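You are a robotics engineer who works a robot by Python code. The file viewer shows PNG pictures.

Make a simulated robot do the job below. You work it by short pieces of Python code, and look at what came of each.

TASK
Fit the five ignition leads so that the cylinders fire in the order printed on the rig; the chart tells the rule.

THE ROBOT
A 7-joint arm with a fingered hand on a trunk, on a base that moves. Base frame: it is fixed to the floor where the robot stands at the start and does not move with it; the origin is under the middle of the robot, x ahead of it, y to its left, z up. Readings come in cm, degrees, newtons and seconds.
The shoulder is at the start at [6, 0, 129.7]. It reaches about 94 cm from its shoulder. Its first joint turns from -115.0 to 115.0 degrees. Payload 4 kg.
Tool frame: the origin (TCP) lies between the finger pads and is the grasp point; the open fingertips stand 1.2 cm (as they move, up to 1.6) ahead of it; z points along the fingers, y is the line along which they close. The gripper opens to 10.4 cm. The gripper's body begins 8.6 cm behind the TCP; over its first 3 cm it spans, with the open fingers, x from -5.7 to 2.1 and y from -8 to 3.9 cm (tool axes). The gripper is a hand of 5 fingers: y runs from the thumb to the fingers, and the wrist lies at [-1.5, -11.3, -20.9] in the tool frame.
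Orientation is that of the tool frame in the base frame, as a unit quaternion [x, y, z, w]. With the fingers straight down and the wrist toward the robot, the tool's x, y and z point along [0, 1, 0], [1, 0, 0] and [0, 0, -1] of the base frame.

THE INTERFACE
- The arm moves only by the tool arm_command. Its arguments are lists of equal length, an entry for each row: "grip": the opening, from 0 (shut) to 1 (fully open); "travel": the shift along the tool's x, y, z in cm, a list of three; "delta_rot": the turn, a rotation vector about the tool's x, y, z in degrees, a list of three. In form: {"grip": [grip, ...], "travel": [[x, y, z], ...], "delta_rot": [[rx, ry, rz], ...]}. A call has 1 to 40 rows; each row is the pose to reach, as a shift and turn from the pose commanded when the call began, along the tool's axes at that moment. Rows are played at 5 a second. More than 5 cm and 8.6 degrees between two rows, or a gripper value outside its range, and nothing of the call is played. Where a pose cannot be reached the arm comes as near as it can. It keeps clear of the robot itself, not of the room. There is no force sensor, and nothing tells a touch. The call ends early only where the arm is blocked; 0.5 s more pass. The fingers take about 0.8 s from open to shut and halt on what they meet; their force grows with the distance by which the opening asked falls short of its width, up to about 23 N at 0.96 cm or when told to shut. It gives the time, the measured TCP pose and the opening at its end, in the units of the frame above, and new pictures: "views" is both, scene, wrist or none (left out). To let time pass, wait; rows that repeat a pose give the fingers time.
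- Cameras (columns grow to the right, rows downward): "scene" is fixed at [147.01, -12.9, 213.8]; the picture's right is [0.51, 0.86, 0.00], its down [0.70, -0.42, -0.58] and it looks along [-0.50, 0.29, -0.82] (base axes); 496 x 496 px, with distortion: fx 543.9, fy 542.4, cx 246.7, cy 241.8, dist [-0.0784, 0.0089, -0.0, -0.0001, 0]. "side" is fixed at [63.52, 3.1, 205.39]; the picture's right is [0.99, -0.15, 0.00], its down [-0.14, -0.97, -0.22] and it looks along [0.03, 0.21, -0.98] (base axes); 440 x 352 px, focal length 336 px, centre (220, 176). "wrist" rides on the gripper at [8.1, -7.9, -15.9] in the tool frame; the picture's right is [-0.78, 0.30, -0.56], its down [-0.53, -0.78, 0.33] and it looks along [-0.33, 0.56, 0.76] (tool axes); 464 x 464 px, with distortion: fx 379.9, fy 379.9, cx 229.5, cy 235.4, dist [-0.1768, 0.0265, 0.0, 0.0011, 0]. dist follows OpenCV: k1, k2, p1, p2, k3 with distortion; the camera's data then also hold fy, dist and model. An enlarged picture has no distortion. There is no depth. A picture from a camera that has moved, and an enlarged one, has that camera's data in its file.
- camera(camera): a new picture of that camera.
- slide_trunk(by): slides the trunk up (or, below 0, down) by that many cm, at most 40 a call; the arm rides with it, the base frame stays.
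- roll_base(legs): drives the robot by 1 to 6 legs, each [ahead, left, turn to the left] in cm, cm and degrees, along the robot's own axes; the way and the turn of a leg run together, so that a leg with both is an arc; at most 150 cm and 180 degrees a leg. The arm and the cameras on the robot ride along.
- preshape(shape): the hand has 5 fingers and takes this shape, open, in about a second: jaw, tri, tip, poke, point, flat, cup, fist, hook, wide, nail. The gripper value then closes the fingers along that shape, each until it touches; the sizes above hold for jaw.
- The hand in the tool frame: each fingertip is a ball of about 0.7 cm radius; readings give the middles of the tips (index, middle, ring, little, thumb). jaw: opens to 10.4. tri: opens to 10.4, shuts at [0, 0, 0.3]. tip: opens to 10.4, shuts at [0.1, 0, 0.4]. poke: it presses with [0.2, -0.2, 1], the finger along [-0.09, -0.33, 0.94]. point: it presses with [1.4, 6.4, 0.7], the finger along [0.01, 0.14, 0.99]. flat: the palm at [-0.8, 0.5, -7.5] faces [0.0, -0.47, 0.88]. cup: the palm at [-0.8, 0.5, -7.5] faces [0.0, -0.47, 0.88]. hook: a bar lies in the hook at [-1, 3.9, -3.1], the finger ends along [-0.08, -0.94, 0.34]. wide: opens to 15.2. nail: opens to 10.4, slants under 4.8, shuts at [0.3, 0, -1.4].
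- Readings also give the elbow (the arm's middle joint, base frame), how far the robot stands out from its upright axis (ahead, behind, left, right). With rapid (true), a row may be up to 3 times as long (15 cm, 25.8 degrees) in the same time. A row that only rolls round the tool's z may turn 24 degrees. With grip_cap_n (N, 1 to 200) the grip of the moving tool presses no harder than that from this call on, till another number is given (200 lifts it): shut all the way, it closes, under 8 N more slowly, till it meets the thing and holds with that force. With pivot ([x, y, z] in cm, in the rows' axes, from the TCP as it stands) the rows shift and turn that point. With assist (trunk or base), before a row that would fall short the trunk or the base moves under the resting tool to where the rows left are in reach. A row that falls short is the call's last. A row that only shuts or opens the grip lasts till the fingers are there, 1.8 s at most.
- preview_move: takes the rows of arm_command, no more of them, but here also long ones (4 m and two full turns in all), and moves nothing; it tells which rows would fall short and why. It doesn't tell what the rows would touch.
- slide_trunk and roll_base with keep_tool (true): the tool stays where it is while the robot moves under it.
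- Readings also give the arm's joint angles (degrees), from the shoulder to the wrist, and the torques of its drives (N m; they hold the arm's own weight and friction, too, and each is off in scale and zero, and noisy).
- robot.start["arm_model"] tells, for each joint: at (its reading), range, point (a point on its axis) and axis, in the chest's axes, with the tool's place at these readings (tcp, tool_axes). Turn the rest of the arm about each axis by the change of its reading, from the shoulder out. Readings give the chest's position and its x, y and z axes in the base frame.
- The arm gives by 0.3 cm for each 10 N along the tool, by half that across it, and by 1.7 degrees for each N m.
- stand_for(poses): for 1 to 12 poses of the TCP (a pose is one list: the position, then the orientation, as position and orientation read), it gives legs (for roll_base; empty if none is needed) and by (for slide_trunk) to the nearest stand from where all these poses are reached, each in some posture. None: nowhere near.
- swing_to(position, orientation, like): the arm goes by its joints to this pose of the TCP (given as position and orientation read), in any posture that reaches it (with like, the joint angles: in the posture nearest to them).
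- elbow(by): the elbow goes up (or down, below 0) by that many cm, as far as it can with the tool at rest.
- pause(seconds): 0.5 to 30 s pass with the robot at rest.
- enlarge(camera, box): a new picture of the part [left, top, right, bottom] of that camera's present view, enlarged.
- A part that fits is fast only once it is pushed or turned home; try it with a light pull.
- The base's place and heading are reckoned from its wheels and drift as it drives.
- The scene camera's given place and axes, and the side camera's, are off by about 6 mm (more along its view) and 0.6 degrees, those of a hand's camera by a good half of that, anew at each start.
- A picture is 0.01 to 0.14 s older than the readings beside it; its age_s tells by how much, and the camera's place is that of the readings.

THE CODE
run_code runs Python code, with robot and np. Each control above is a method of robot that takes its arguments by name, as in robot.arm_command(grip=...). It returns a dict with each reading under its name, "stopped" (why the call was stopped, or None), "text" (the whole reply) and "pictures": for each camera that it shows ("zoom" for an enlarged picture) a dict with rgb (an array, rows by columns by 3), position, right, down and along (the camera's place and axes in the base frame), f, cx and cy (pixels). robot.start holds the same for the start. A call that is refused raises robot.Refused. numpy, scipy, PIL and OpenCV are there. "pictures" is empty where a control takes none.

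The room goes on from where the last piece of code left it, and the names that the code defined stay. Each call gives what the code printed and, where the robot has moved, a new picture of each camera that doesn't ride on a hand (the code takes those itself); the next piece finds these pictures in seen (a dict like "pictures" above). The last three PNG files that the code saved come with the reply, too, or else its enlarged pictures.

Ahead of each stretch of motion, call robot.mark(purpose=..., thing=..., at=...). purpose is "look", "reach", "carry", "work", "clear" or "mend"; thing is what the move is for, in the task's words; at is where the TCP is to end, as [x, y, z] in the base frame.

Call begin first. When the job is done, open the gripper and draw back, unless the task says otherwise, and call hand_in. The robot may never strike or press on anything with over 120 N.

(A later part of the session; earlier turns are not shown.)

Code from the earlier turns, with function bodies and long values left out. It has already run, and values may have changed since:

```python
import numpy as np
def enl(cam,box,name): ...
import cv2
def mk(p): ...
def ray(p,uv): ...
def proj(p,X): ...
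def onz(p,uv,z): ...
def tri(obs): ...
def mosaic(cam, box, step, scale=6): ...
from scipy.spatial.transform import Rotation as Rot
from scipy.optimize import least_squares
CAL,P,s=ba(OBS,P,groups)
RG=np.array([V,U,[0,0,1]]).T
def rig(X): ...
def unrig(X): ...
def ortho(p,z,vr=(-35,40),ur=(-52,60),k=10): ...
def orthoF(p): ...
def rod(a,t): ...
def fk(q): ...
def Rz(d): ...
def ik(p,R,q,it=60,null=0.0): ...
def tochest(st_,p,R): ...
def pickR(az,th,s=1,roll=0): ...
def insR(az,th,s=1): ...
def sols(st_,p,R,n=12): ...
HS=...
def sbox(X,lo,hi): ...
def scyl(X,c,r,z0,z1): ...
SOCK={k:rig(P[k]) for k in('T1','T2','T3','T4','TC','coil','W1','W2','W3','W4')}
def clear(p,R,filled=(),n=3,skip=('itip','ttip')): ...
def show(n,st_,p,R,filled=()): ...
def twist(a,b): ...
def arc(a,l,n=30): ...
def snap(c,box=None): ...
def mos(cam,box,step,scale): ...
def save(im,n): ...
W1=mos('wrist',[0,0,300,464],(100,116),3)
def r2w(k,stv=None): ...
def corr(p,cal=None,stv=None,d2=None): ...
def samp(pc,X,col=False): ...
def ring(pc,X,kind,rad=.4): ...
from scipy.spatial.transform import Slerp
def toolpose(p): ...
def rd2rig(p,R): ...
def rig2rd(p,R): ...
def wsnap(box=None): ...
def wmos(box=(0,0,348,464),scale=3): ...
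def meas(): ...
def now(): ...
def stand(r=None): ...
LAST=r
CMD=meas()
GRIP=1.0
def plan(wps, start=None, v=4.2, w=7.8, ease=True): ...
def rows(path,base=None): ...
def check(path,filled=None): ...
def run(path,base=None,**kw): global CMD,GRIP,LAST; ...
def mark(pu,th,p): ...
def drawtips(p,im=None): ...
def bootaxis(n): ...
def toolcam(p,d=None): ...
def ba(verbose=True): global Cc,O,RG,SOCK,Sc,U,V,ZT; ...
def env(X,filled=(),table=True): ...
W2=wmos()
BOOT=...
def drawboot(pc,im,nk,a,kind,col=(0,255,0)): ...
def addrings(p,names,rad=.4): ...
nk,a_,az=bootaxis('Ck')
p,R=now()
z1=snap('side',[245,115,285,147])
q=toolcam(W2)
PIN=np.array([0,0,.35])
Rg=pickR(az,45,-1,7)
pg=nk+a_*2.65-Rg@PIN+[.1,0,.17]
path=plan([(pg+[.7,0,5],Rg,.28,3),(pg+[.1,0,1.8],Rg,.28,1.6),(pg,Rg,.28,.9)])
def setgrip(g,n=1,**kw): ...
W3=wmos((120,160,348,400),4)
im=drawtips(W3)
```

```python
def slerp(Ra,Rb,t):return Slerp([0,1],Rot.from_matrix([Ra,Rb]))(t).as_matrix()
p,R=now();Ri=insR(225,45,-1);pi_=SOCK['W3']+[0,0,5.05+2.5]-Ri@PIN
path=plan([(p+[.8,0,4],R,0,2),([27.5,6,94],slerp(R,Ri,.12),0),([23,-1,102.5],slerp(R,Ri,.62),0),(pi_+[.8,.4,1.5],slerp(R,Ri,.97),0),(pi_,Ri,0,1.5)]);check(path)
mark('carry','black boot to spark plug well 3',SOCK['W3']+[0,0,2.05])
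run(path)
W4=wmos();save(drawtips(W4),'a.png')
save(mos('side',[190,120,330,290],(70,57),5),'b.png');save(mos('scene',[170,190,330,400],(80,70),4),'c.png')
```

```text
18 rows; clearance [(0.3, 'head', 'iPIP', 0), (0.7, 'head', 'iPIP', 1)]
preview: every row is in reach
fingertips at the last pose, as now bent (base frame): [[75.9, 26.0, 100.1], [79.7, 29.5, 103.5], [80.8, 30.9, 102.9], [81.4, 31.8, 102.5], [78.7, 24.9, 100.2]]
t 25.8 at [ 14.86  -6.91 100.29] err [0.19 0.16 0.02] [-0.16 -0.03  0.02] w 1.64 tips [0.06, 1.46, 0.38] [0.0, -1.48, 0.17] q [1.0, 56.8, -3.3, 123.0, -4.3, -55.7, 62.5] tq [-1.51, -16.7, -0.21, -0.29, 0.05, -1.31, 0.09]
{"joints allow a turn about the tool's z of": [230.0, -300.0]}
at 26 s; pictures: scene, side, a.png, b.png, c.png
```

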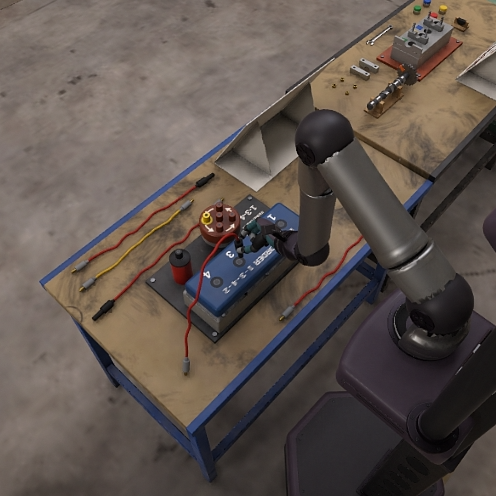

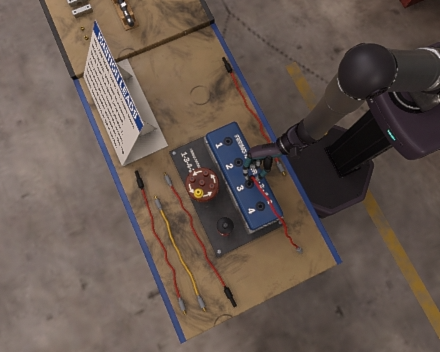

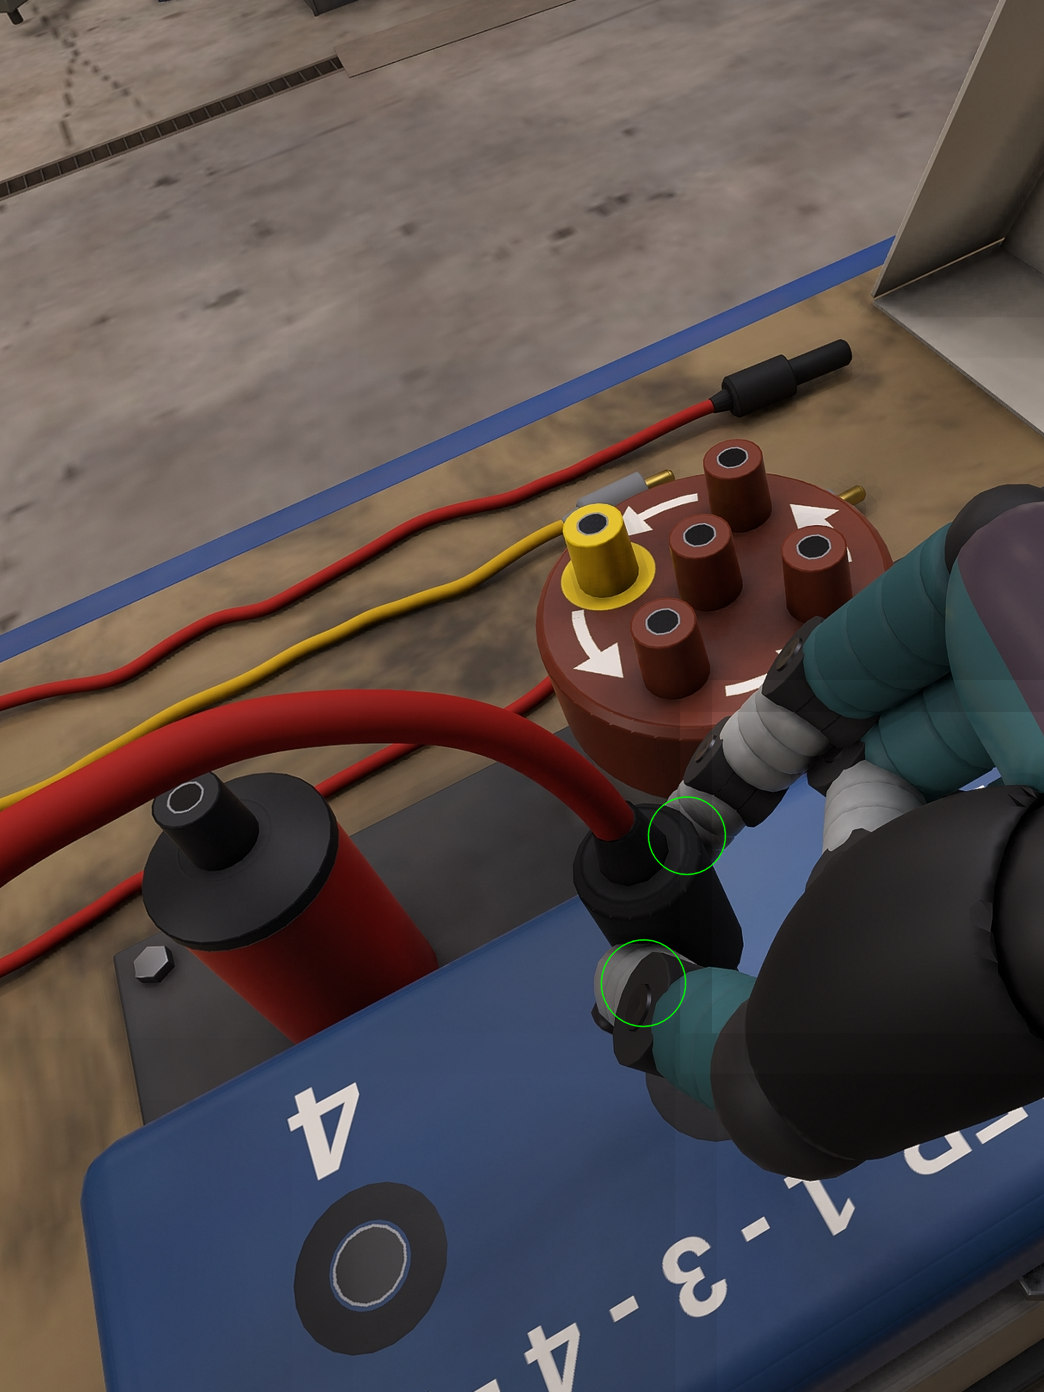

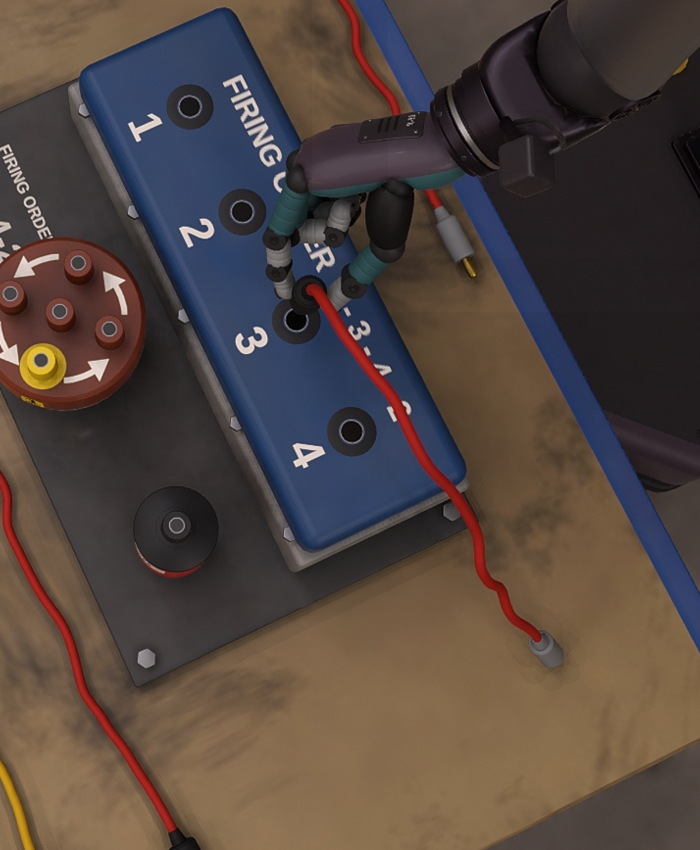

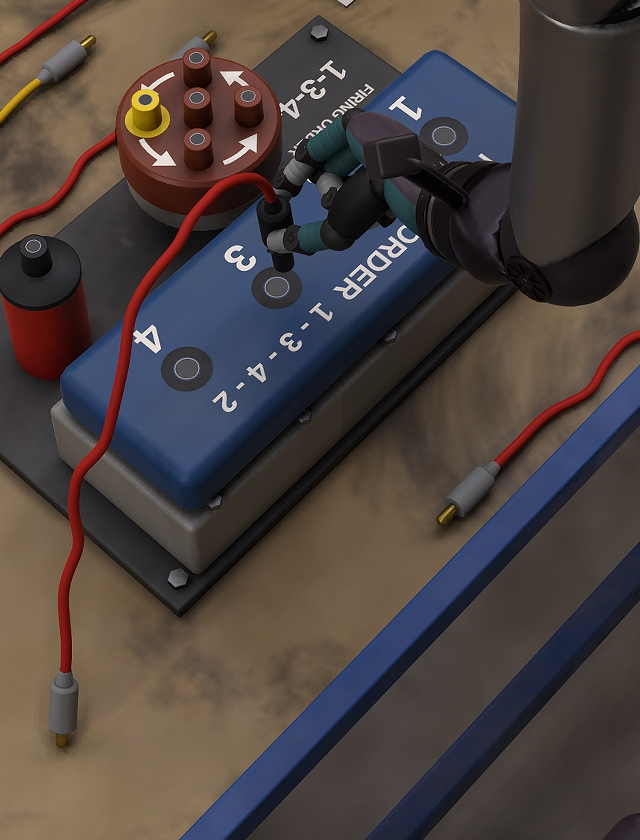

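```python
addrings(W4,['T1','T2','T3','T4','TC','coil','W4'],.4)
ba()
def zoomat(cam,X,half):
    # zoom on a rig point; half = half width in cm
    b=dict(BASE[cam]) if cam!='wrist' else wsnap();pc=corr(b);Xw=unrig(X);uv=proj(pc,Xw)[0];h=half*b['f']/((Xw-pc['position'])@pc['along'])
    H,Wd=b['rgb'].shape[:2];box=[max(0,uv[0]-h*Wd/H),max(0,uv[1]-h),min(Wd,uv[0]+h*Wd/H),min(H,uv[1]+h)]
    return wsnap(box) if cam=='wrist' else snap(cam,box)
BASE={c:snap(c) for c in('side','scene')}
def up(p,k):
    q=dict(p);q['rgb']=cv2.resize(p['rgb'],None,fx=k,fy=k,interpolation=cv2.INTER_CUBIC);q.update(f=p['f']*k,cx=(p['cx']+.5)*k-.5,cy=(p['cy']+.5)*k-.5);q.pop('fy',None);return q
def gam(im,g=.6):return (255*(im/255.)**g).astype(np.uint8)
def views(X,half=5,cams=('wrist','scene','side'),size=600):
    Z={}
    for c in cams:
        z=zoomat(c,X,half);z=up(z,size/z['rgb'].shape[0]);x0=(z['rgb'].shape[1]-size)//2;z['rgb']=np.ascontiguousarray(z['rgb'][:size,x0:x0+size]);z['cx']-=x0;Z[c]=z
    return Z
def sheet(Z,nk=None,a=None,kind='k',name='a.png',socks=()):
    top=[gam(z['rgb']) for z in Z.values()];bot=[]
    for z,im in zip(Z.values(),top):
        im=im.copy()
        if nk is not None:drawboot(corr(z),im,unrig(nk),RG@a,kind)
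        for k in socks:
            t=np.linspace(0,6.3,40);rr=.78 if k[0]=='W' else .48
            cv2.polylines(im,[(proj(corr(z),P[k]+rr*np.c_[np.cos(t),np.sin(t),0*t])*16).astype(np.int32)],True,(255,255,0),1,cv2.LINE_AA,4)
        bot.append(im)
    save(np.vstack([np.hstack(top),np.hstack(bot)]) if nk is not None else np.hstack(top),name)
p,R=now();a_=R@[-.7071,0,.7071];nk=p+R@PIN-2.65*a_
Z=views(p+[0,0,-1.5],4.5);sheet(Z,nk,a_,'k',socks=['W3'])
```

```text
T1 [ 1.2 -5.7] 0.9; T2 [ 2.  -5.7] 0.89; T3 [ 1.2 -5.3] 0.9; T4 [ 2.2 -5.3] 0.9; TC [ 1.7 -5.5] 0.89; coil [-1.1 -5.7] 0.9; W4 [-2.3 -3.4] 0.87; 
cost 23.4 [0.4, 0.4, 0.5, 0.5, 0.4, 0.2, 0.6] wrist [ 0.19  0.14 -0.33  0.11  0.33 -0.04] stand [ 0.85 -2.38  0.01 -0.87] zT 93.52 zW 92.51 table 80.09 last d2 [0.01 0.01 0.04 0.02 0.   0.04]
at 26 s; pictures: a.png
```

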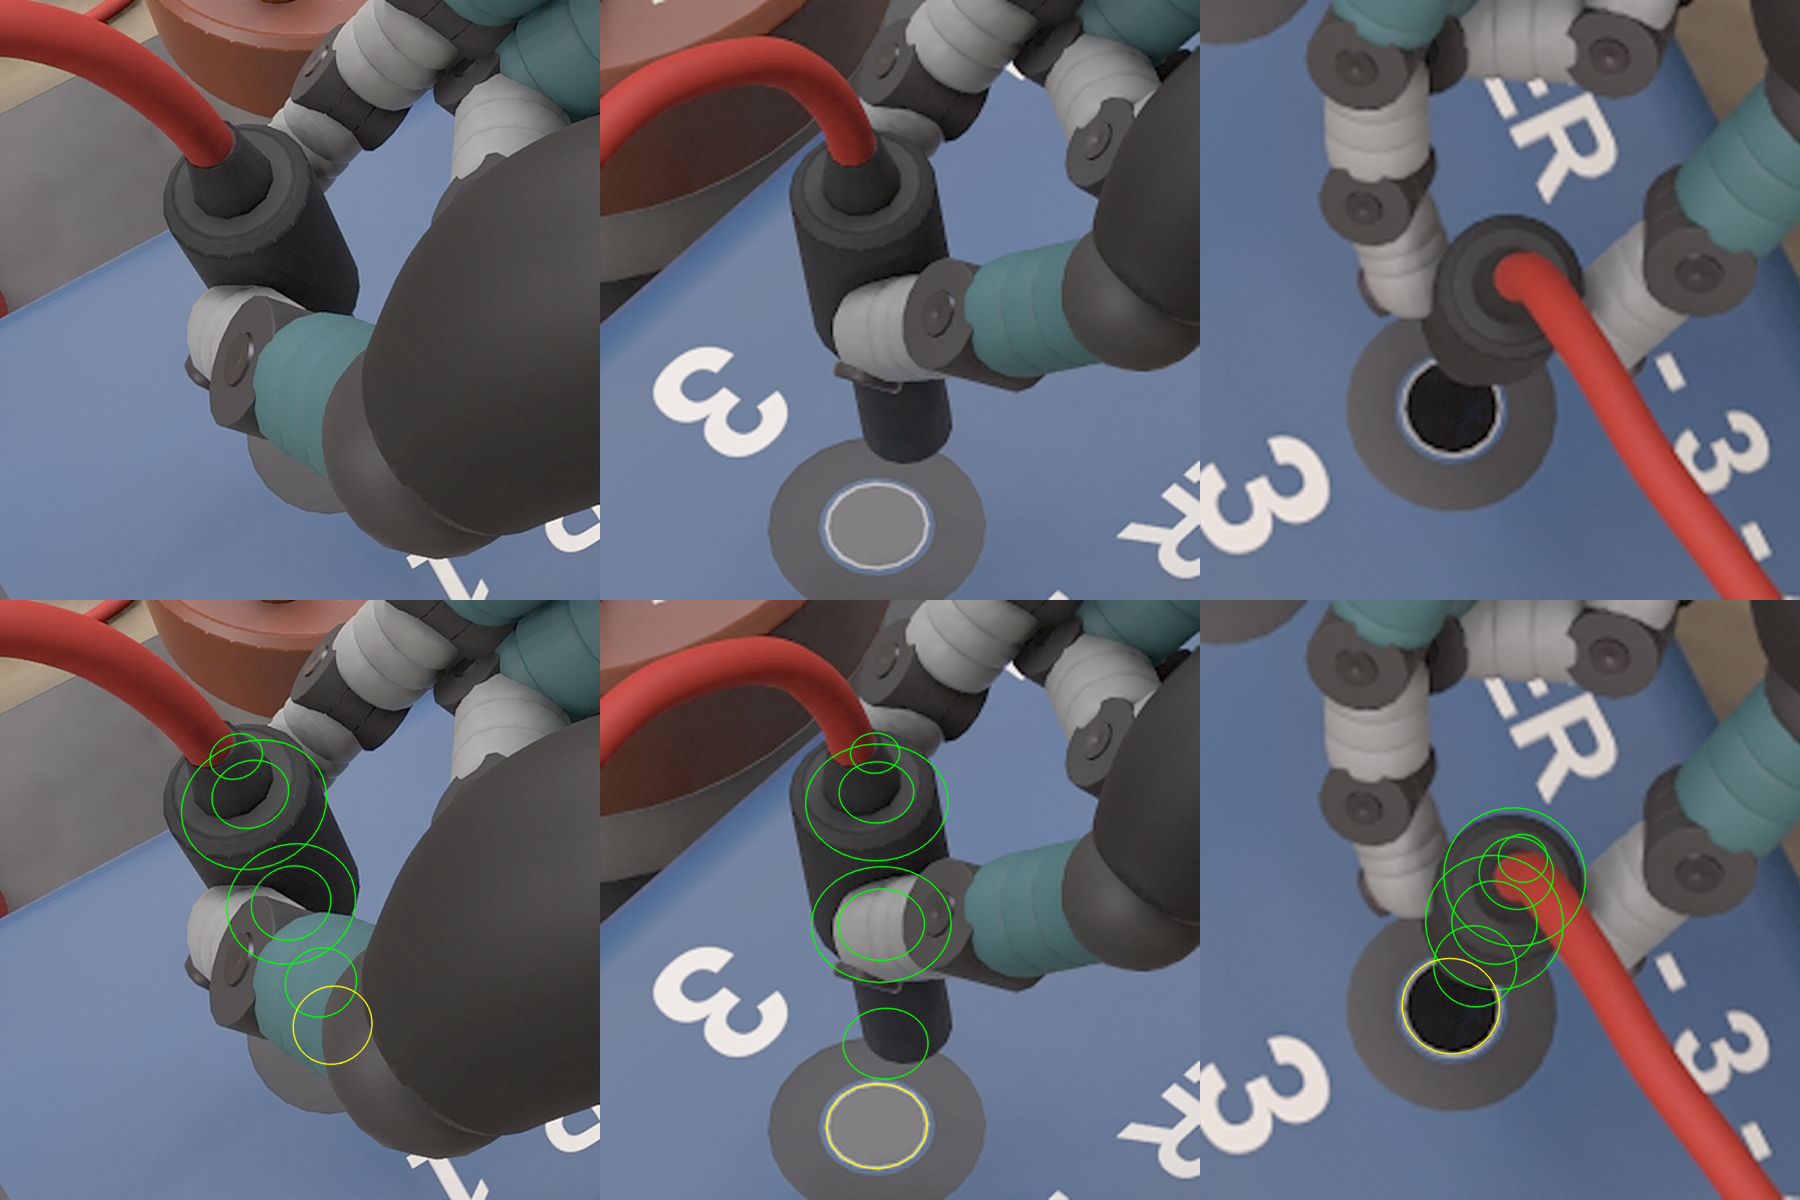

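```python
PROF={'k':np.array([(0,0),(0,.38),(1.0,.58),(1.0,.85),(1.25,1.05),(4.45,1.05),(4.45,.65),(7.6,.65),(7.7,.55),(7.7,0)]),
      'g':np.array([(0,0),(0,.38),(1.0,.55),(1.0,.7),(1.2,.86),(4.45,.86),(4.45,.4),(5.55,.4),(5.8,.31),(5.92,.15),(5.95,0)])}
def bsdf(X,nk,a,kind):
    pr=PROF[kind];d=X-nk;s=d@a;rr=np.linalg.norm(d-s[...,None]*a,axis=-1);q=np.stack([s,rr],-1)[...,None,:]
    A=pr[:-1];B=pr[1:]-A;t=np.clip(((q-A)*B).sum(-1)/(B*B).sum(-1),0,1);dist=np.linalg.norm(q-A-t[...,None]*B,axis=-1).min(-1)
    ins=(s>0)&(s<pr[-1,0])&(rr<np.interp(s,pr[1:-1,0]+np.arange(len(pr)-2)*1e-6,pr[1:-1,1]));return np.where(ins,-dist,dist)
def rrig(z,uv):
    c,v=ray(corr(z),uv);return rig(c),RG.T@v
def fitboot(Z,sil,nk,a,kind,marks=(),prior=None,verbose=True):
    rs=[rrig(Z[c],uv) for c in sil for uv in sil[c]];Cn=np.array([x[0] for x in rs]);Vn=np.array([x[1] for x in rs])
    e1=np.cross(a,[.3,.5,.81]);e1/=np.linalg.norm(e1);e2=np.cross(a,e1);mid=nk+2.7*a
    T=((mid-Cn)*Vn).sum(1)[:,None]+np.arange(-6,6,.04);X=Cn[:,None]+T[...,None]*Vn[:,None]
    ms=[(rrig(Z[c],uv),s) for c,uv,s in marks]
    def un(x):
        b=a+x[3]*e1+x[4]*e2;b/=np.linalg.norm(b);return mid+x[:3]-2.7*b,b
    def f(x):
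        n,b=un(x);r=[bsdf(X,n,b,kind).min(1)/.03]
        for (c,v),s in ms:r.append(np.cross(n+s*b-c,v)/.05)
        r.append(x/[1,1,1,.5,.5])
        if prior:r.append(prior(n,b))
        return np.concatenate(r)
    s=least_squares(f,np.zeros(5),loss='soft_l1',diff_step=None,x_scale=[1,1,1,.3,.3]);n,b=un(s.x)
    cov=np.linalg.inv(s.jac.T@s.jac);L=PROF[kind][-1,0]
    if verbose:print('res mm',(f(s.x)[:len(rs)]*.3).round(1),'\ntip',(n+L*b).round(2),'axis',b.round(3),'sd',np.sqrt(np.diag(cov)).round(3))
    return n,b
def inhand(nk,a):
    p,R=now();n=R.T@(nk-p);b=R.T@a;tm=(np.array(LAST['fingertips'][0])+LAST['fingertips'][4])/2;s=(tm-n)@b
    print('in hand: axis',b.round(3),'theta',np.degrees(np.arctan2(b[2],abs(b[0]))).round(1),'pinch at s',s.round(2),'off',(n+s*b-tm).round(2));return n,b
sil={'wrist':[(163,205),(172,238),(196,280),(311,158),(335,218),(358,272),(262,123),(178,163),(353,312)],
'scene':[(190,195),(200,255),(213,325),(334,170),(346,245),(256,395),(262,435),(305,463),(351,420),(347,385)],
'side':[(305,214),(382,285),(237,265),(222,325),(290,386),(360,232)]}
nk,a_=fitboot(Z,sil,nk,a_,'k');inhand(nk,a_);sheet(Z,nk,a_,'k',socks=['W3']);print(SOCK['W3'])
```

```text
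res mm [ 0.5  1.1  1.3  0.6  0.5  0.6  0.2 -0.   0.4  0.3  0.4  0.5  0.3  0.2
  0.1  0.3  0.1  0.5  0.8 -0.2  0.3  0.3  0.9  0.6  0.3] 
tip [14.93 -6.96 95.32] axis [ 0.065  0.048 -0.997] sd [0.02  0.023 0.055 0.013 0.005]
in hand: axis [-0.762 -0.01   0.647] theta 40.3 pinch at s 2.9 off [0.06 0.05 0.07]
[14.4887147  -7.24677205 92.51539344]
at 26 s; pictures: a.png
```

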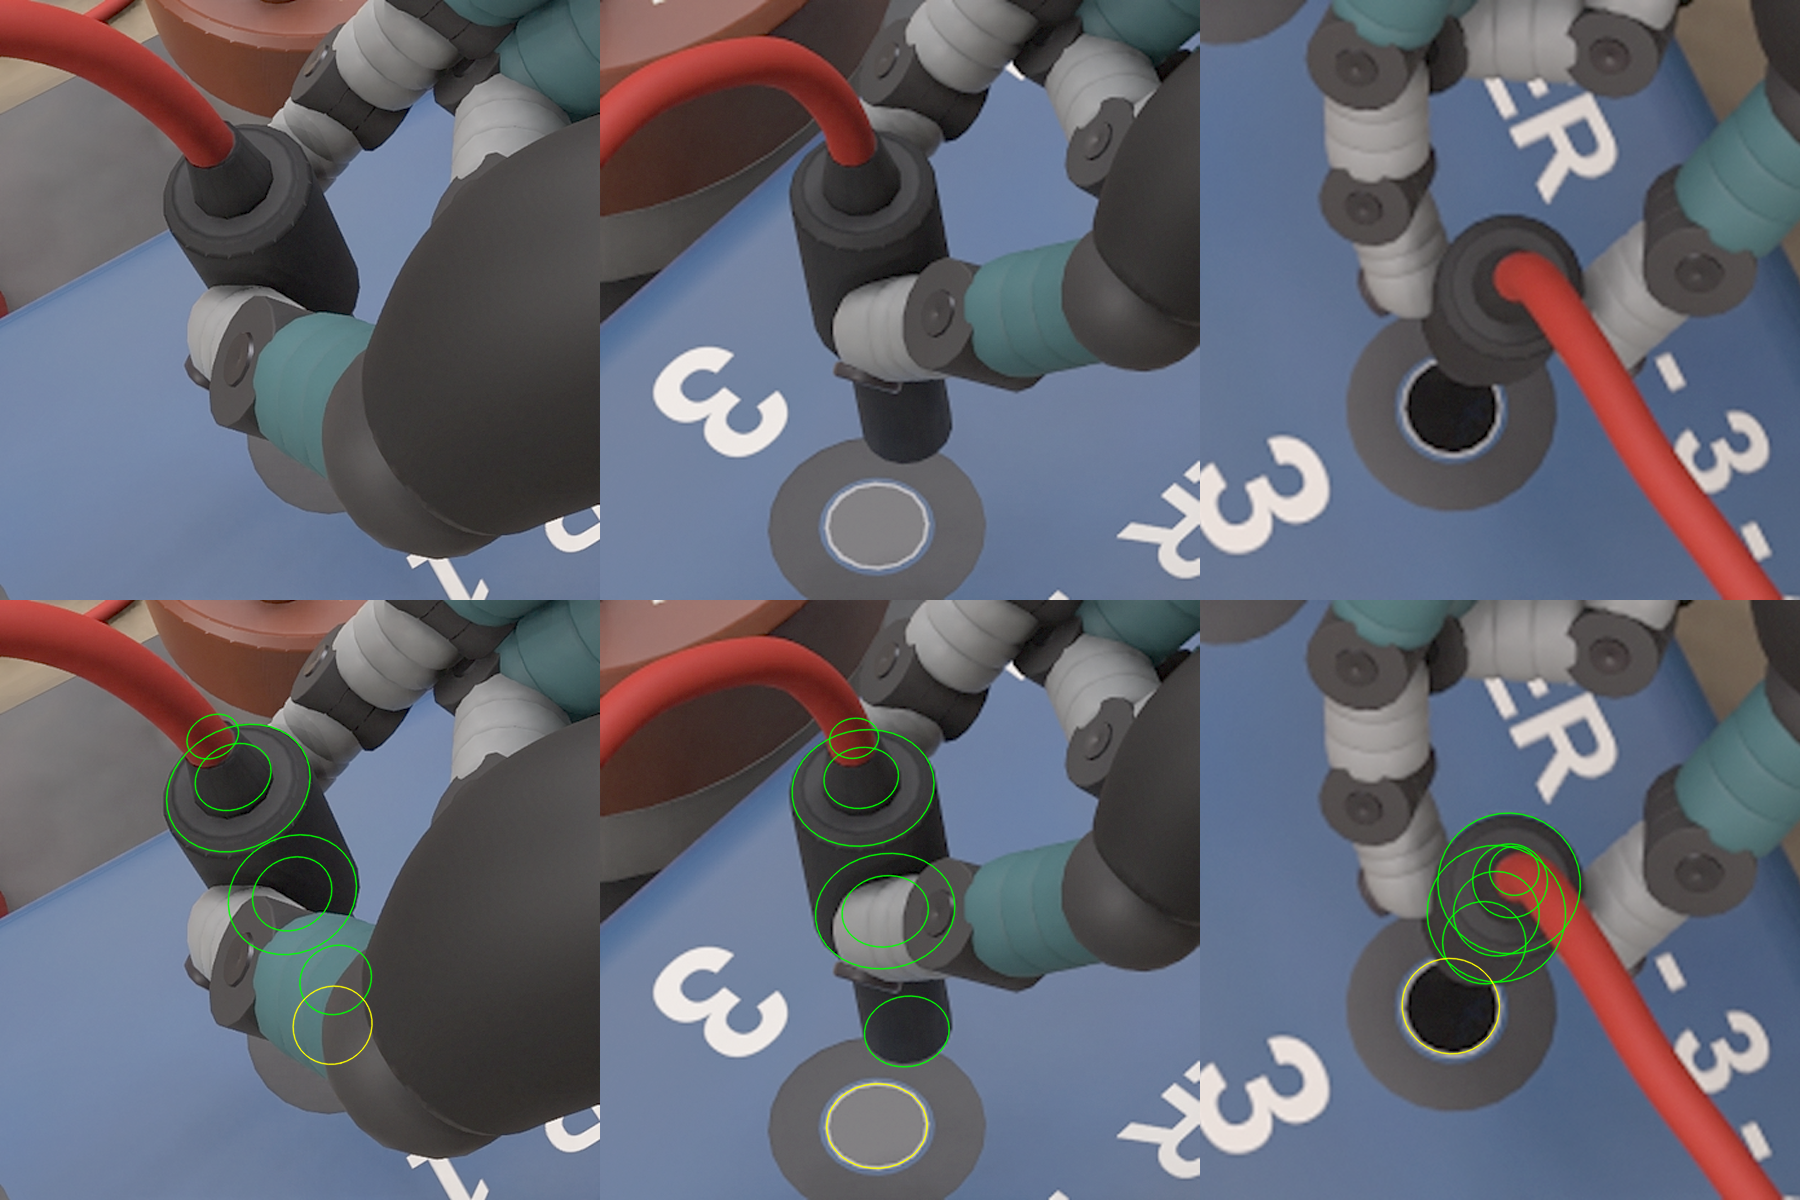

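```python
PROF['k']=np.array([(0,0),(0,.38),(.95,.58),(.95,.88),(1.2,1.1),(4.45,1.1),(4.45,.69),(7.55,.69),(7.65,.58),(7.65,0)])
BOOT['k']=[(0,.38),(.95,.58),(1.2,1.1),(4.45,1.1),(4.46,.69),(7.55,.69)]
nk,a_=fitboot(Z,sil,nk,a_,'k');HN,HA=inhand(nk,a_)
def align(sock,h,kind,R=None,off=(0,0)):
    # tool pose with the held boot upright and its tip h above the socket's mouth
    R=now()[1] if R is None else R;a=R@HA;c=np.cross(a,[0,0,-1]);R2=Rot.from_rotvec(c/max(np.linalg.norm(c),1e-9)*np.arcsin(np.linalg.norm(c))).as_matrix()@R
    return SOCK[sock]+[off[0],off[1],h]-R2@(HN+PROF[kind][-1,0]*HA),R2
p1,R1=align('W3',.35,'k');print(clear(*align('W3',-3.2,'k')))
path=plan([(p1+[0,0,.9],R1,0,1.2),(p1,R1,0,.6)],ease=False);print(len(path))
run(path)
def held():
    p,R=now();return p+R@HN,R@HA
nk,a_=held();Z=views(nk+4.5*a_,4.2);sheet(Z,nk,a_,'k',socks=['W3'])
```

```text
res mm [-0.   0.3  0.7  0.4  0.  -0.   0.3 -0.2 -0.2 -0.3 -0.2 -0.   0.1 -0.2
 -0.2  0.1 -0.  -0.1  0.3 -0.3 -0.3 -0.1  0.1  0.1 -0.1] 
tip [14.89 -6.9  95.26] axis [ 0.058  0.062 -0.996] sd [0.016 0.012 0.022 0.007 0.004]
in hand: axis [-0.766  0.005  0.643] theta 40.0 pinch at s 2.79 off [0.07 0.05 0.08]
[(0.2, 'cover', 'lP'), (4.9, 'head', 'lP'), (8.3, 'dist', 'iDIP')]
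3
t 26.9 at [14.56 -7.22 97.96] err [-0.19 -0.18  0.07] [0.13 0.14 0.09] w 1.64 tips [0.06, 1.46, 0.38] [0.06, -1.42, 0.25] q [3.8, 64.0, -2.0, 120.3, -7.4, -63.8, 64.8] tq [-0.85, -16.7, -0.61, -0.05, -0.14, -1.24, 0.18]
{"joints allow a turn about the tool's z of": [230.0, -300.0]}
at 27 s; pictures: scene, side, a.png
```

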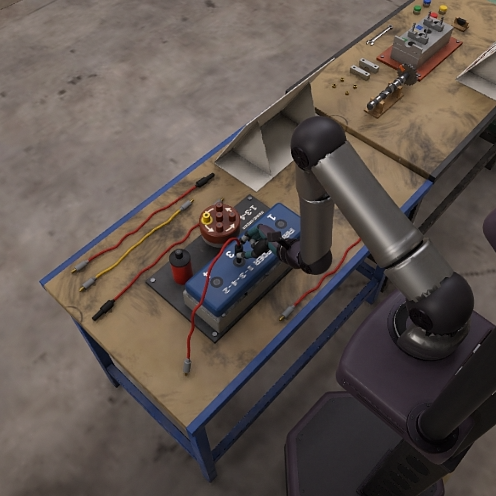

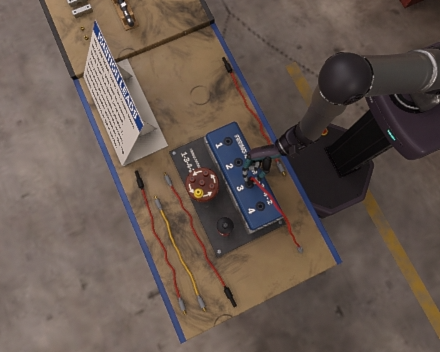

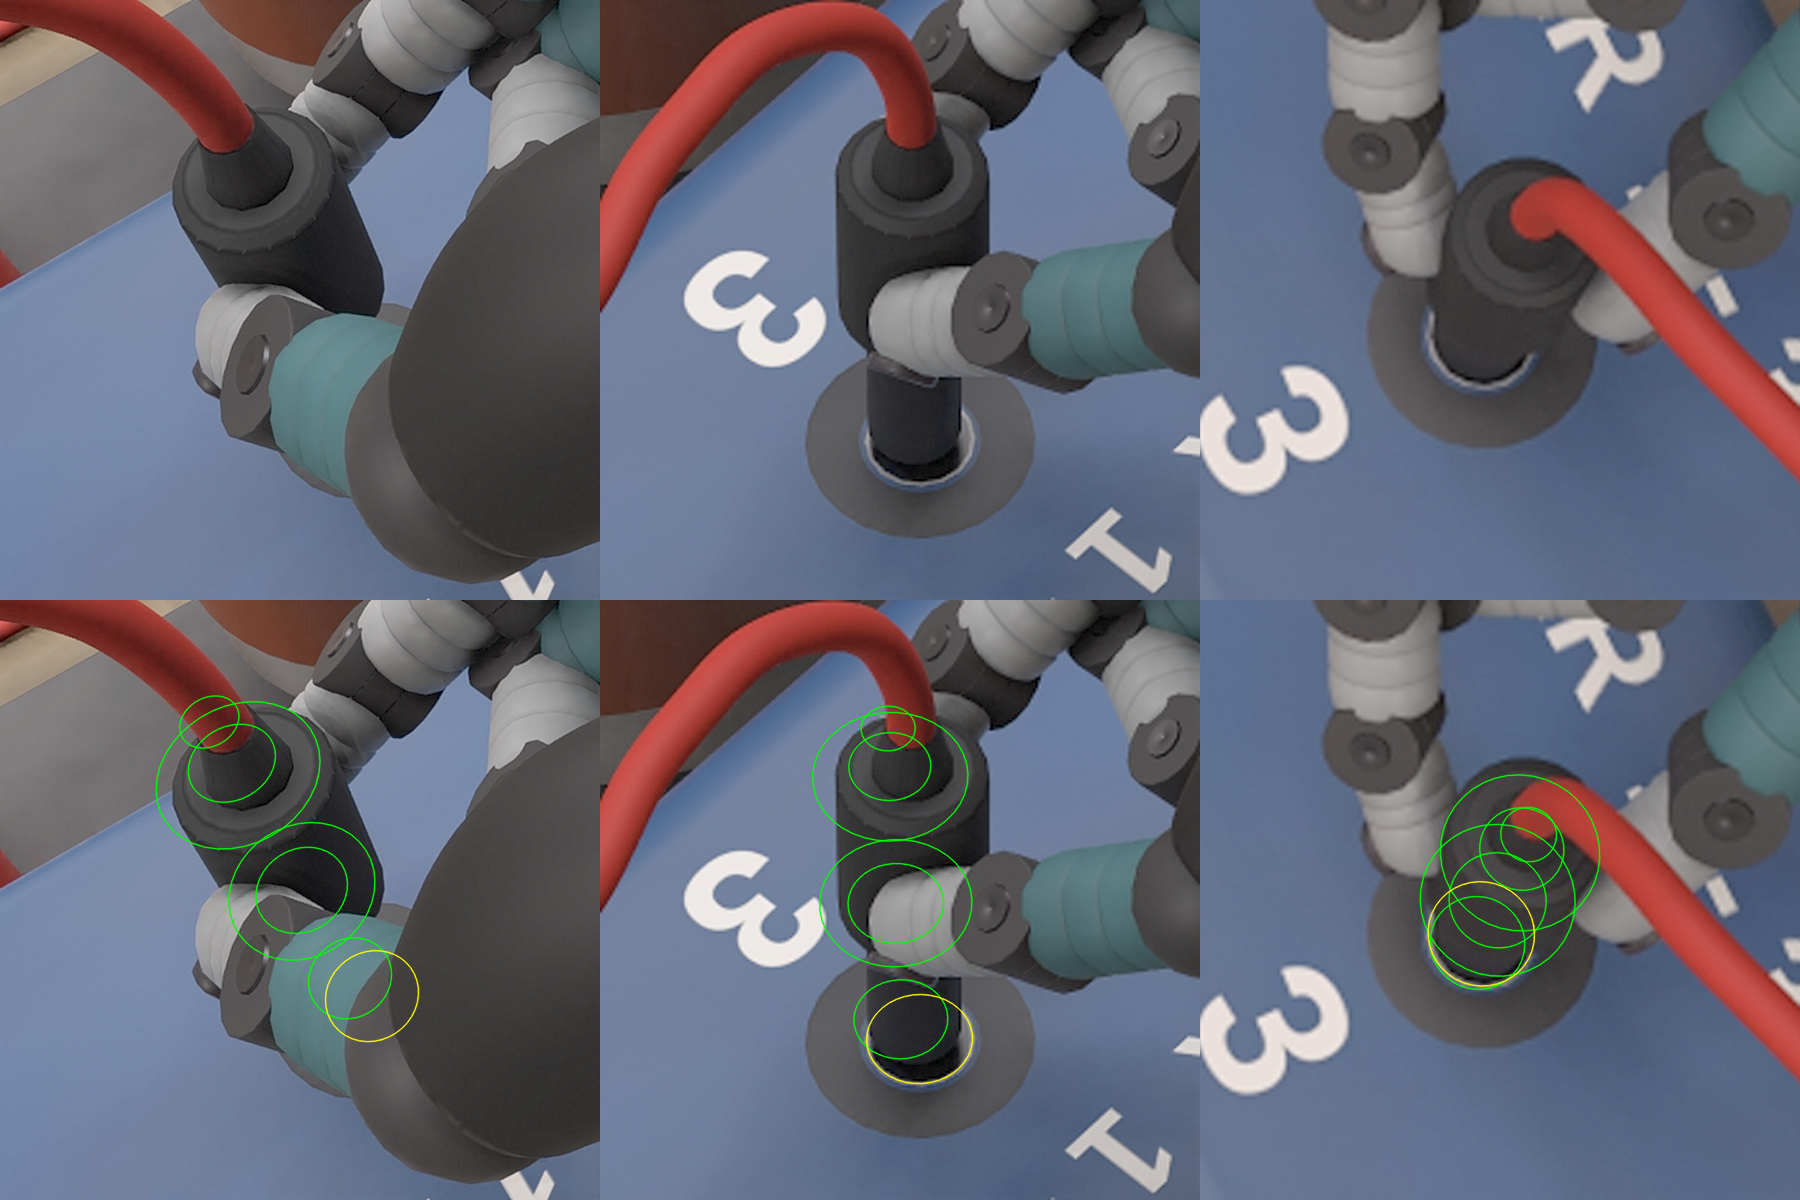

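```python
for i in range(3):
    rr=robot.camera(camera='wrist');pp=rr['pictures']['wrist'];print(toolpose(pp)[0].round(2),rr.get('position'),LAST['position'],pp['age_s'],rr.get('fingertips'))
for w in(W1,W2,W3,W4):print(toolpose(w)[0].round(2),w['r']['position'])
sil={'wrist':[(173,200),(182,237),(210,284),(333,152),(358,212),(383,270),(285,109),(190,155),(378,312)],
'scene':[(236,185),(236,260),(238,320),(389,175),(388,245),(268,385),(268,430),(313,464),(360,430),(360,392)],
'side':[(322,157),(247,212),(232,280),(235,325),(380,200),(362,335)]}
nk,a_=fitboot(Z,sil,nk,a_,'k');inhand(nk,a_);sheet(Z,nk,a_,'k',socks=['W3']);print(SOCK['W3'])
```

```text
[77.15 25.65 97.88] None [77.17, 25.52, 97.95] 0.04 None
[77.15 25.65 97.88] None [77.17, 25.52, 97.95] 0.04 None
[77.15 25.65 97.88] None [77.17, 25.52, 97.95] 0.04 None
[ 83.01  50.22 112.15] [82.99, 50.24, 112.39]
[84.59 44.36 94.01] [84.55, 44.27, 94.17]
[83.33 43.84 81.27] [83.2, 43.88, 81.42]
[ 77.28  25.79 100.35] [77.39, 25.82, 100.28]
res mm [ 0.1  0.4  0.7 -0.3 -0.4 -0.4  0.6 -0.1 -0.9 -0.6 -0.3 -0.1  0.4  0.1
 -0.3 -0.   0.1 -0.  -0.1  0.4  1.  -0.4  0.2 -2.1 -0.5] 
tip [14.45 -7.31 92.86] axis [-0.017 -0.002 -1.   ] sd [0.032 0.021 0.034 0.009 0.005]
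in hand: axis [-0.757  0.012  0.653] theta 40.8 pinch at s 2.71 off [-0.13 -0.06 -0.15]
[14.4887147  -7.24677205 92.51539344]
at 27 s; pictures: a.png
```

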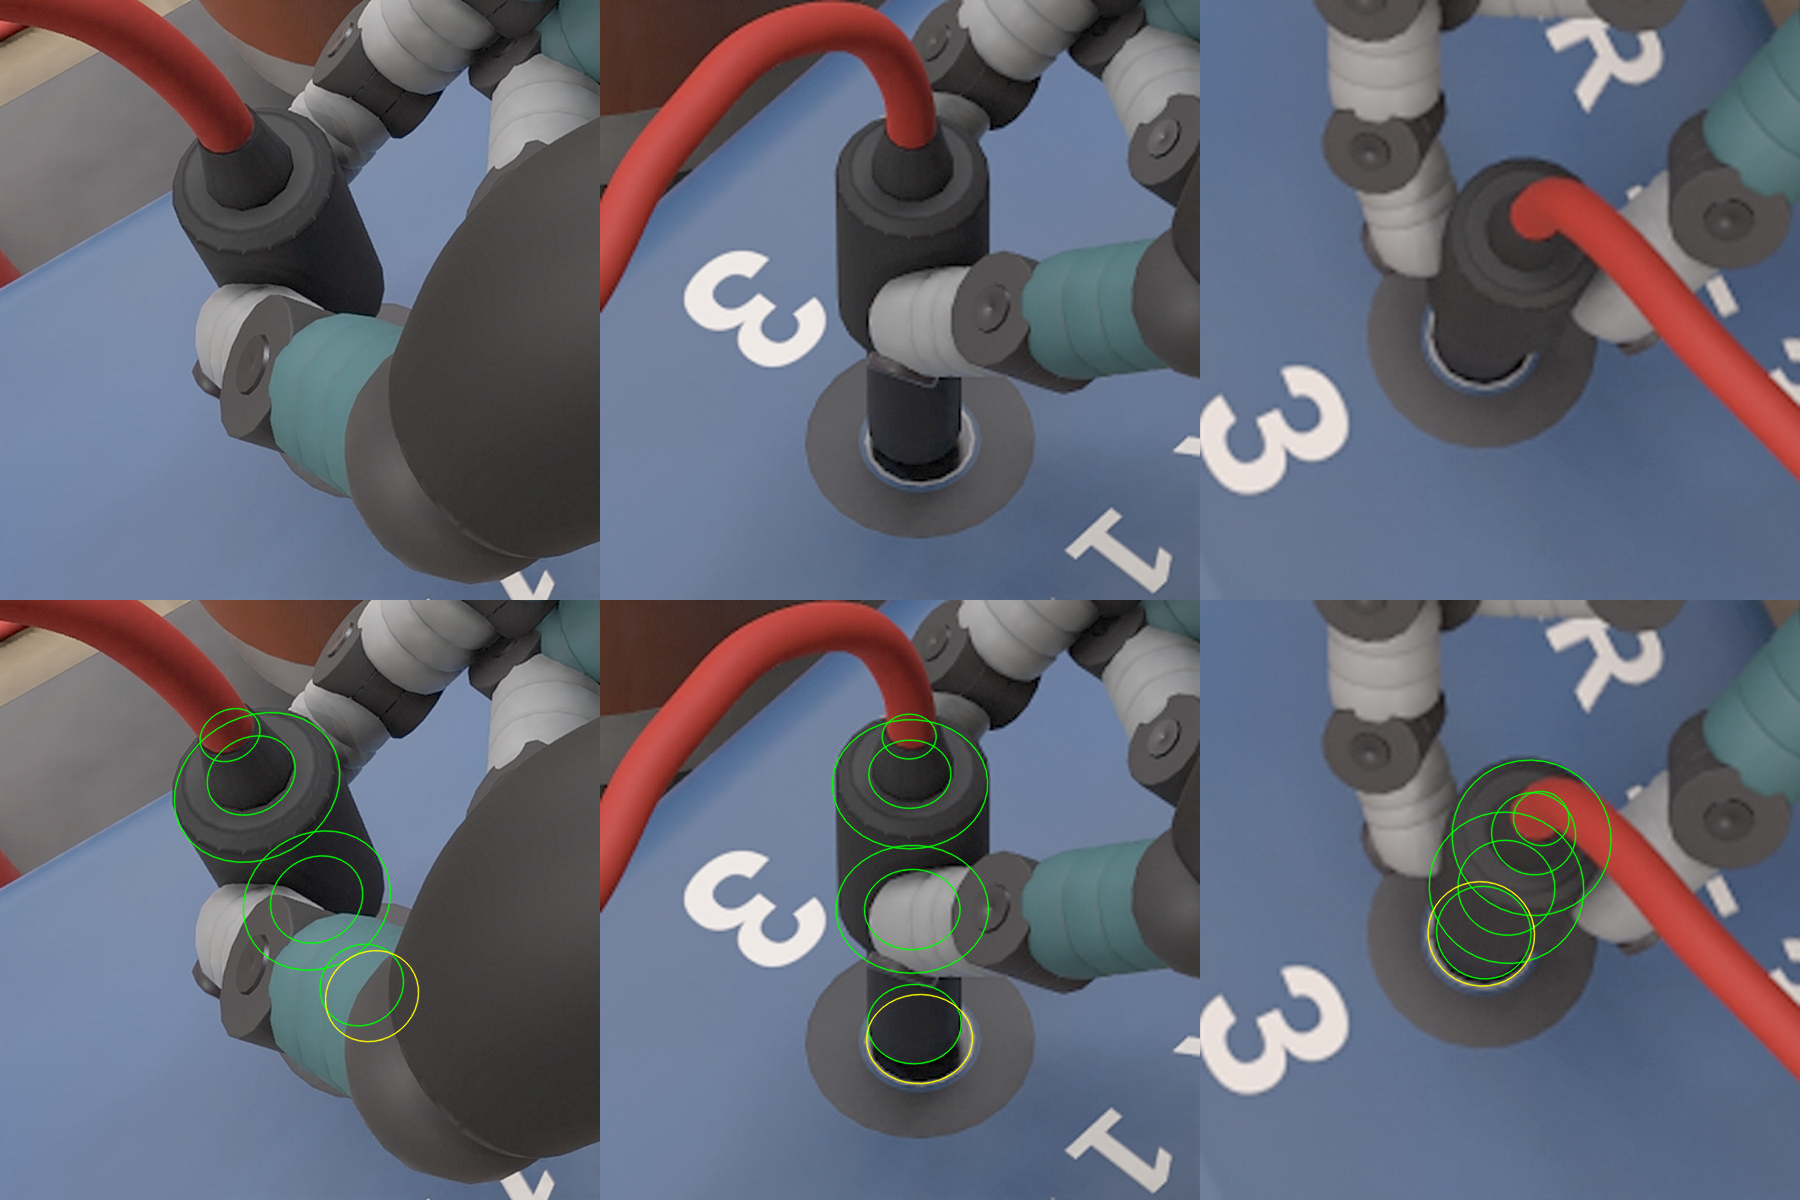

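```python
def raw():
    p=snap('wrist');a,R=toolpose(p);return (a+np.array(LAST['position']))/2,R
def now():return rd2rig(*CMD)
def meas():return CMD
def run(path,free=True,quiet=False,**kw):
    global LAST,CMD,GRIP
    for i in range(0,len(path),40):
        pa=path[i:i+40];LAST=robot.arm_command(**rows(pa,CMD),**kw);CMD=rig2rd(*pa[-1][:2])
        if LAST['stopped']:print('STOPPED',LAST['text']);break
    GRIP=path[-1][2];m=raw();p,R=rd2rig(*m)
    e=p-path[-1][0];er=np.degrees(Rot.from_matrix(R@path[-1][1].T).as_rotvec())
    if LAST['stopped'] or np.linalg.norm(e)>1.5:CMD=m
    elif free:CMD=(CMD[0]+.3*(m[0]-CMD[0]),slerp(CMD[1],m[1],.3))
    print('t',LAST['t'],'at',p.round(2),'err',e.round(2),er.round(2),'w',LAST['gripper_width'],'tips',LAST['fingertips'][0],LAST['fingertips'][4],'q',np.round(LAST['joint angles']).astype(int).tolist(),'tq',LAST['joint torques'])
    ex={k:v for k,v in LAST.items() if k not in robot.start and 'allow' not in k}
    if ex:print(ex)
def setgrip(g,n=1,**kw):
    p,R=now();run([(p,R,g)]*n,free=False,**kw)
def shift(ds,g=None,**kw):
    p,R=now();run([(p+np.array(d,float),R,GRIP if g is None else g) for d in ds],free=False,**kw)
HN,HA=inhand(nk,a_)
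mark('work','press the black boot into spark plug well 3',align('W3',-3.2,'k')[0])
shift([[.04,.06,-.25],[.05,.06,-.7],[.06,.06,-1.3],[.08,.06,-2.0]])
nk,a_=held();Z=views(nk+4.5*a_,4.2);sheet(Z,nk,a_,'k',socks=['W3'])
```

```text
in hand: axis [-0.757  0.016  0.653] theta 40.8 pinch at s 2.78 off [ 0.04 -0.05  0.05]
t 28.2 at [14.69 -6.84 96.17] err [-0.14  0.14  0.29] [0.06 0.26 0.09] w 1.64 tips [0.06, 1.46, 0.38] [0.11, -1.59, 0.2] q [4, 68, -2, 118, -8, -65, 65] tq [-1.59, -14.2, -0.43, 1.04, -0.18, -0.02, -0.17]
at 28 s; pictures: scene, side, a.png
```

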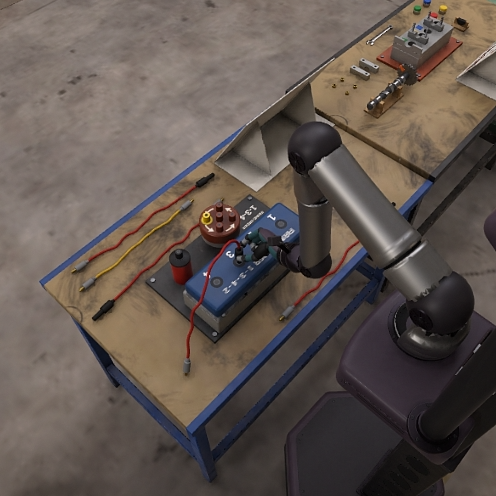

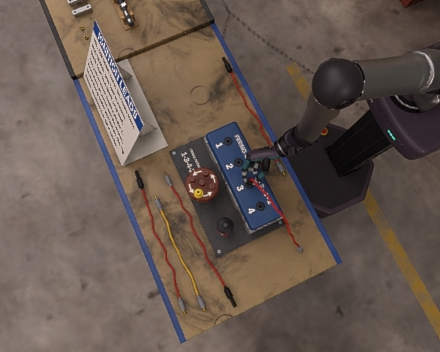

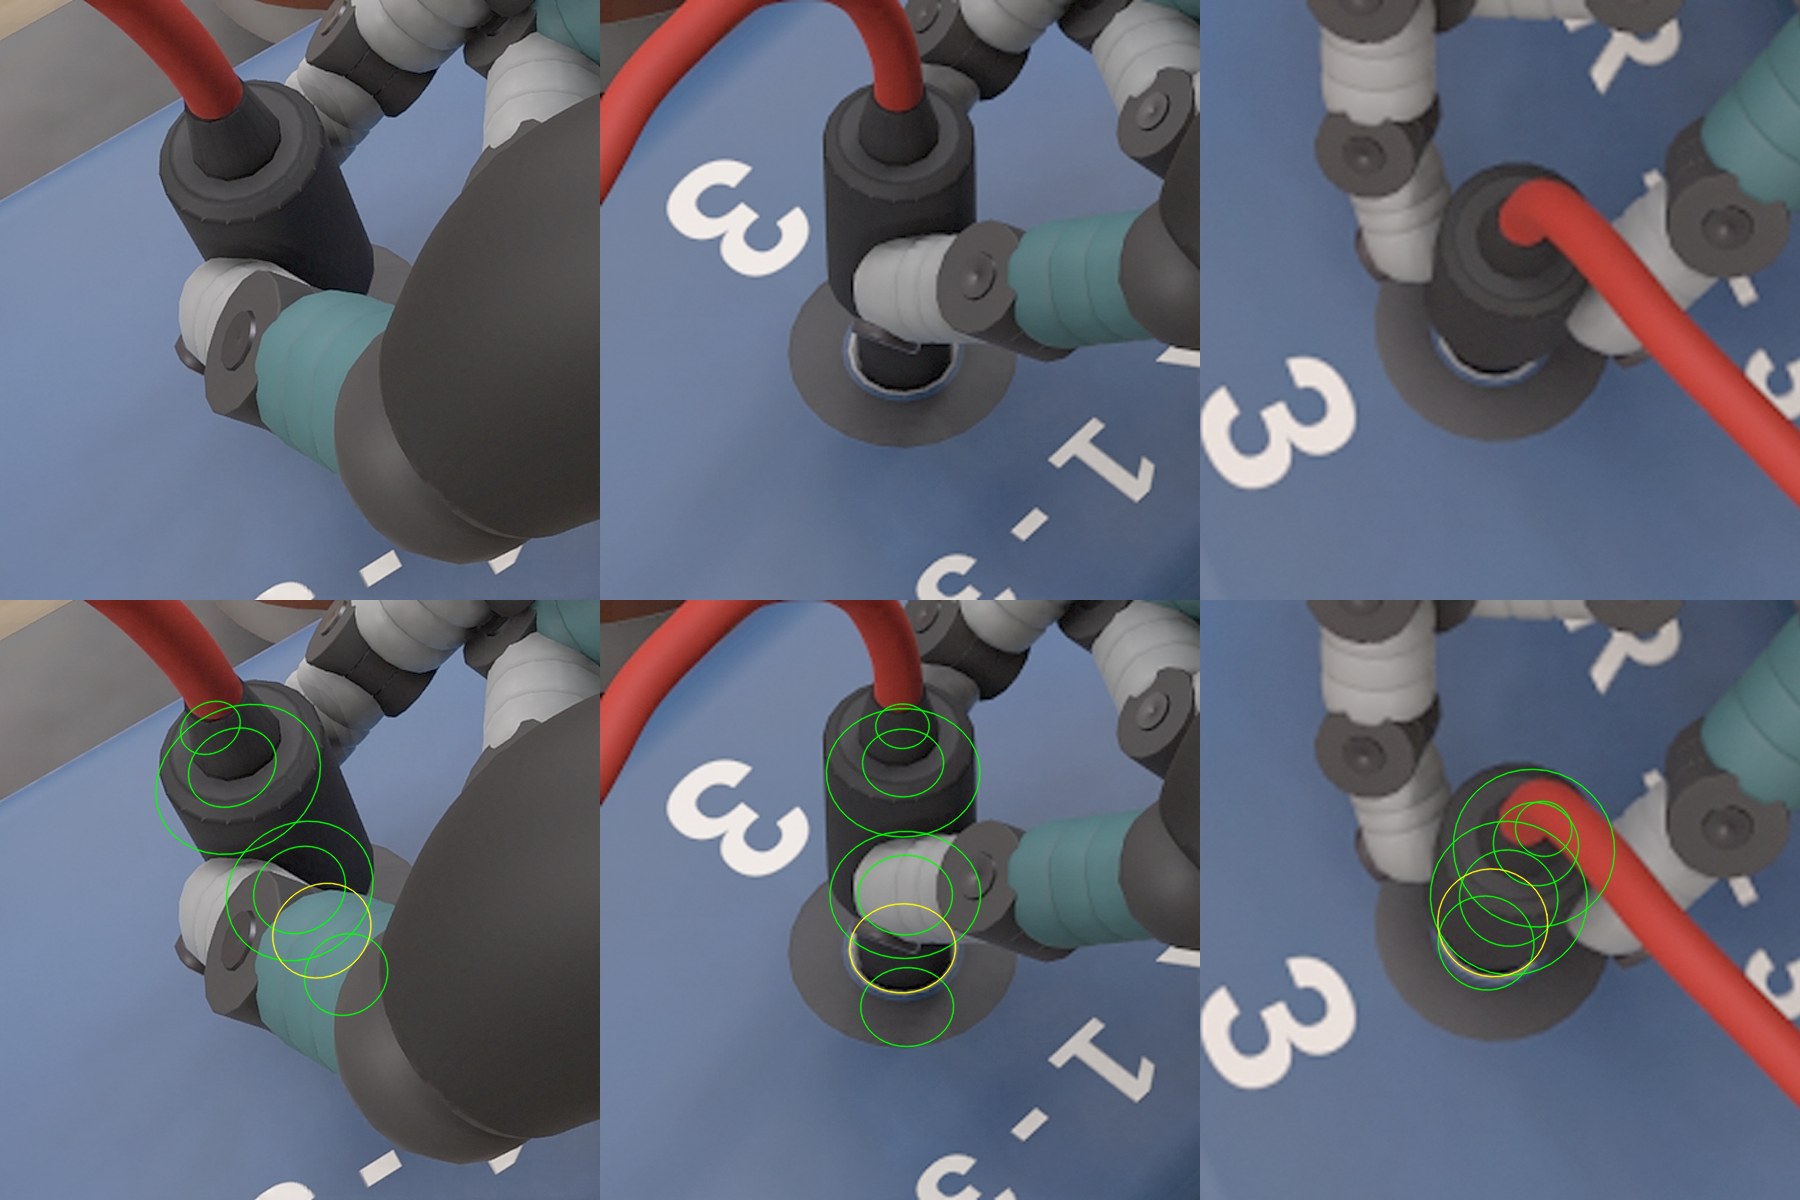

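```python
def force(tq0,r=None):
    r=r or LAST;q=np.array(r['joint angles']);p1,R1,ps,ax=fk(q);J=np.cross(ax,(p1-ps)/100)
    w=1/np.array([.5,1,.5,.5,.15,.15,.08]);d=np.array(r['joint torques'])-tq0
    F=np.linalg.lstsq(J*w[:,None],-d*w,rcond=None)[0];return (Rz(stand()[2])@F).round(1)
TQ0=np.array([-1.1,-17.0,-.5,-.05,-.1,-1.27,.13]);print(force(TQ0))
shift([[-.02,.03,-.6],[-.04,.05,-1.2],[-.04,.05,-1.7],[-.04,.05,-2.1]]);print(force(TQ0))
Z=views(SOCK['W3']+[0,0,2],4.2);sheet(Z,SOCK['W3']+[0,0,4.45],np.array([0,0,-1.]),'k')
```

```text
[0.1 0.6 6.5]
t 29.6 at [14.63 -6.94 94.29] err [-0.16 -0.01  0.51] [-0.24  0.49  0.12] w 1.72 tips [0.22, 1.32, 0.28] [0.39, -1.55, 0.1] q [4, 71, -2, 116, -8, -66, 66] tq [-1.55, -10.44, -1.12, 1.61, 0.23, 1.87, -0.39]
[ 2.6 -0.3 16.9]
at 30 s; pictures: scene, side, a.png
```

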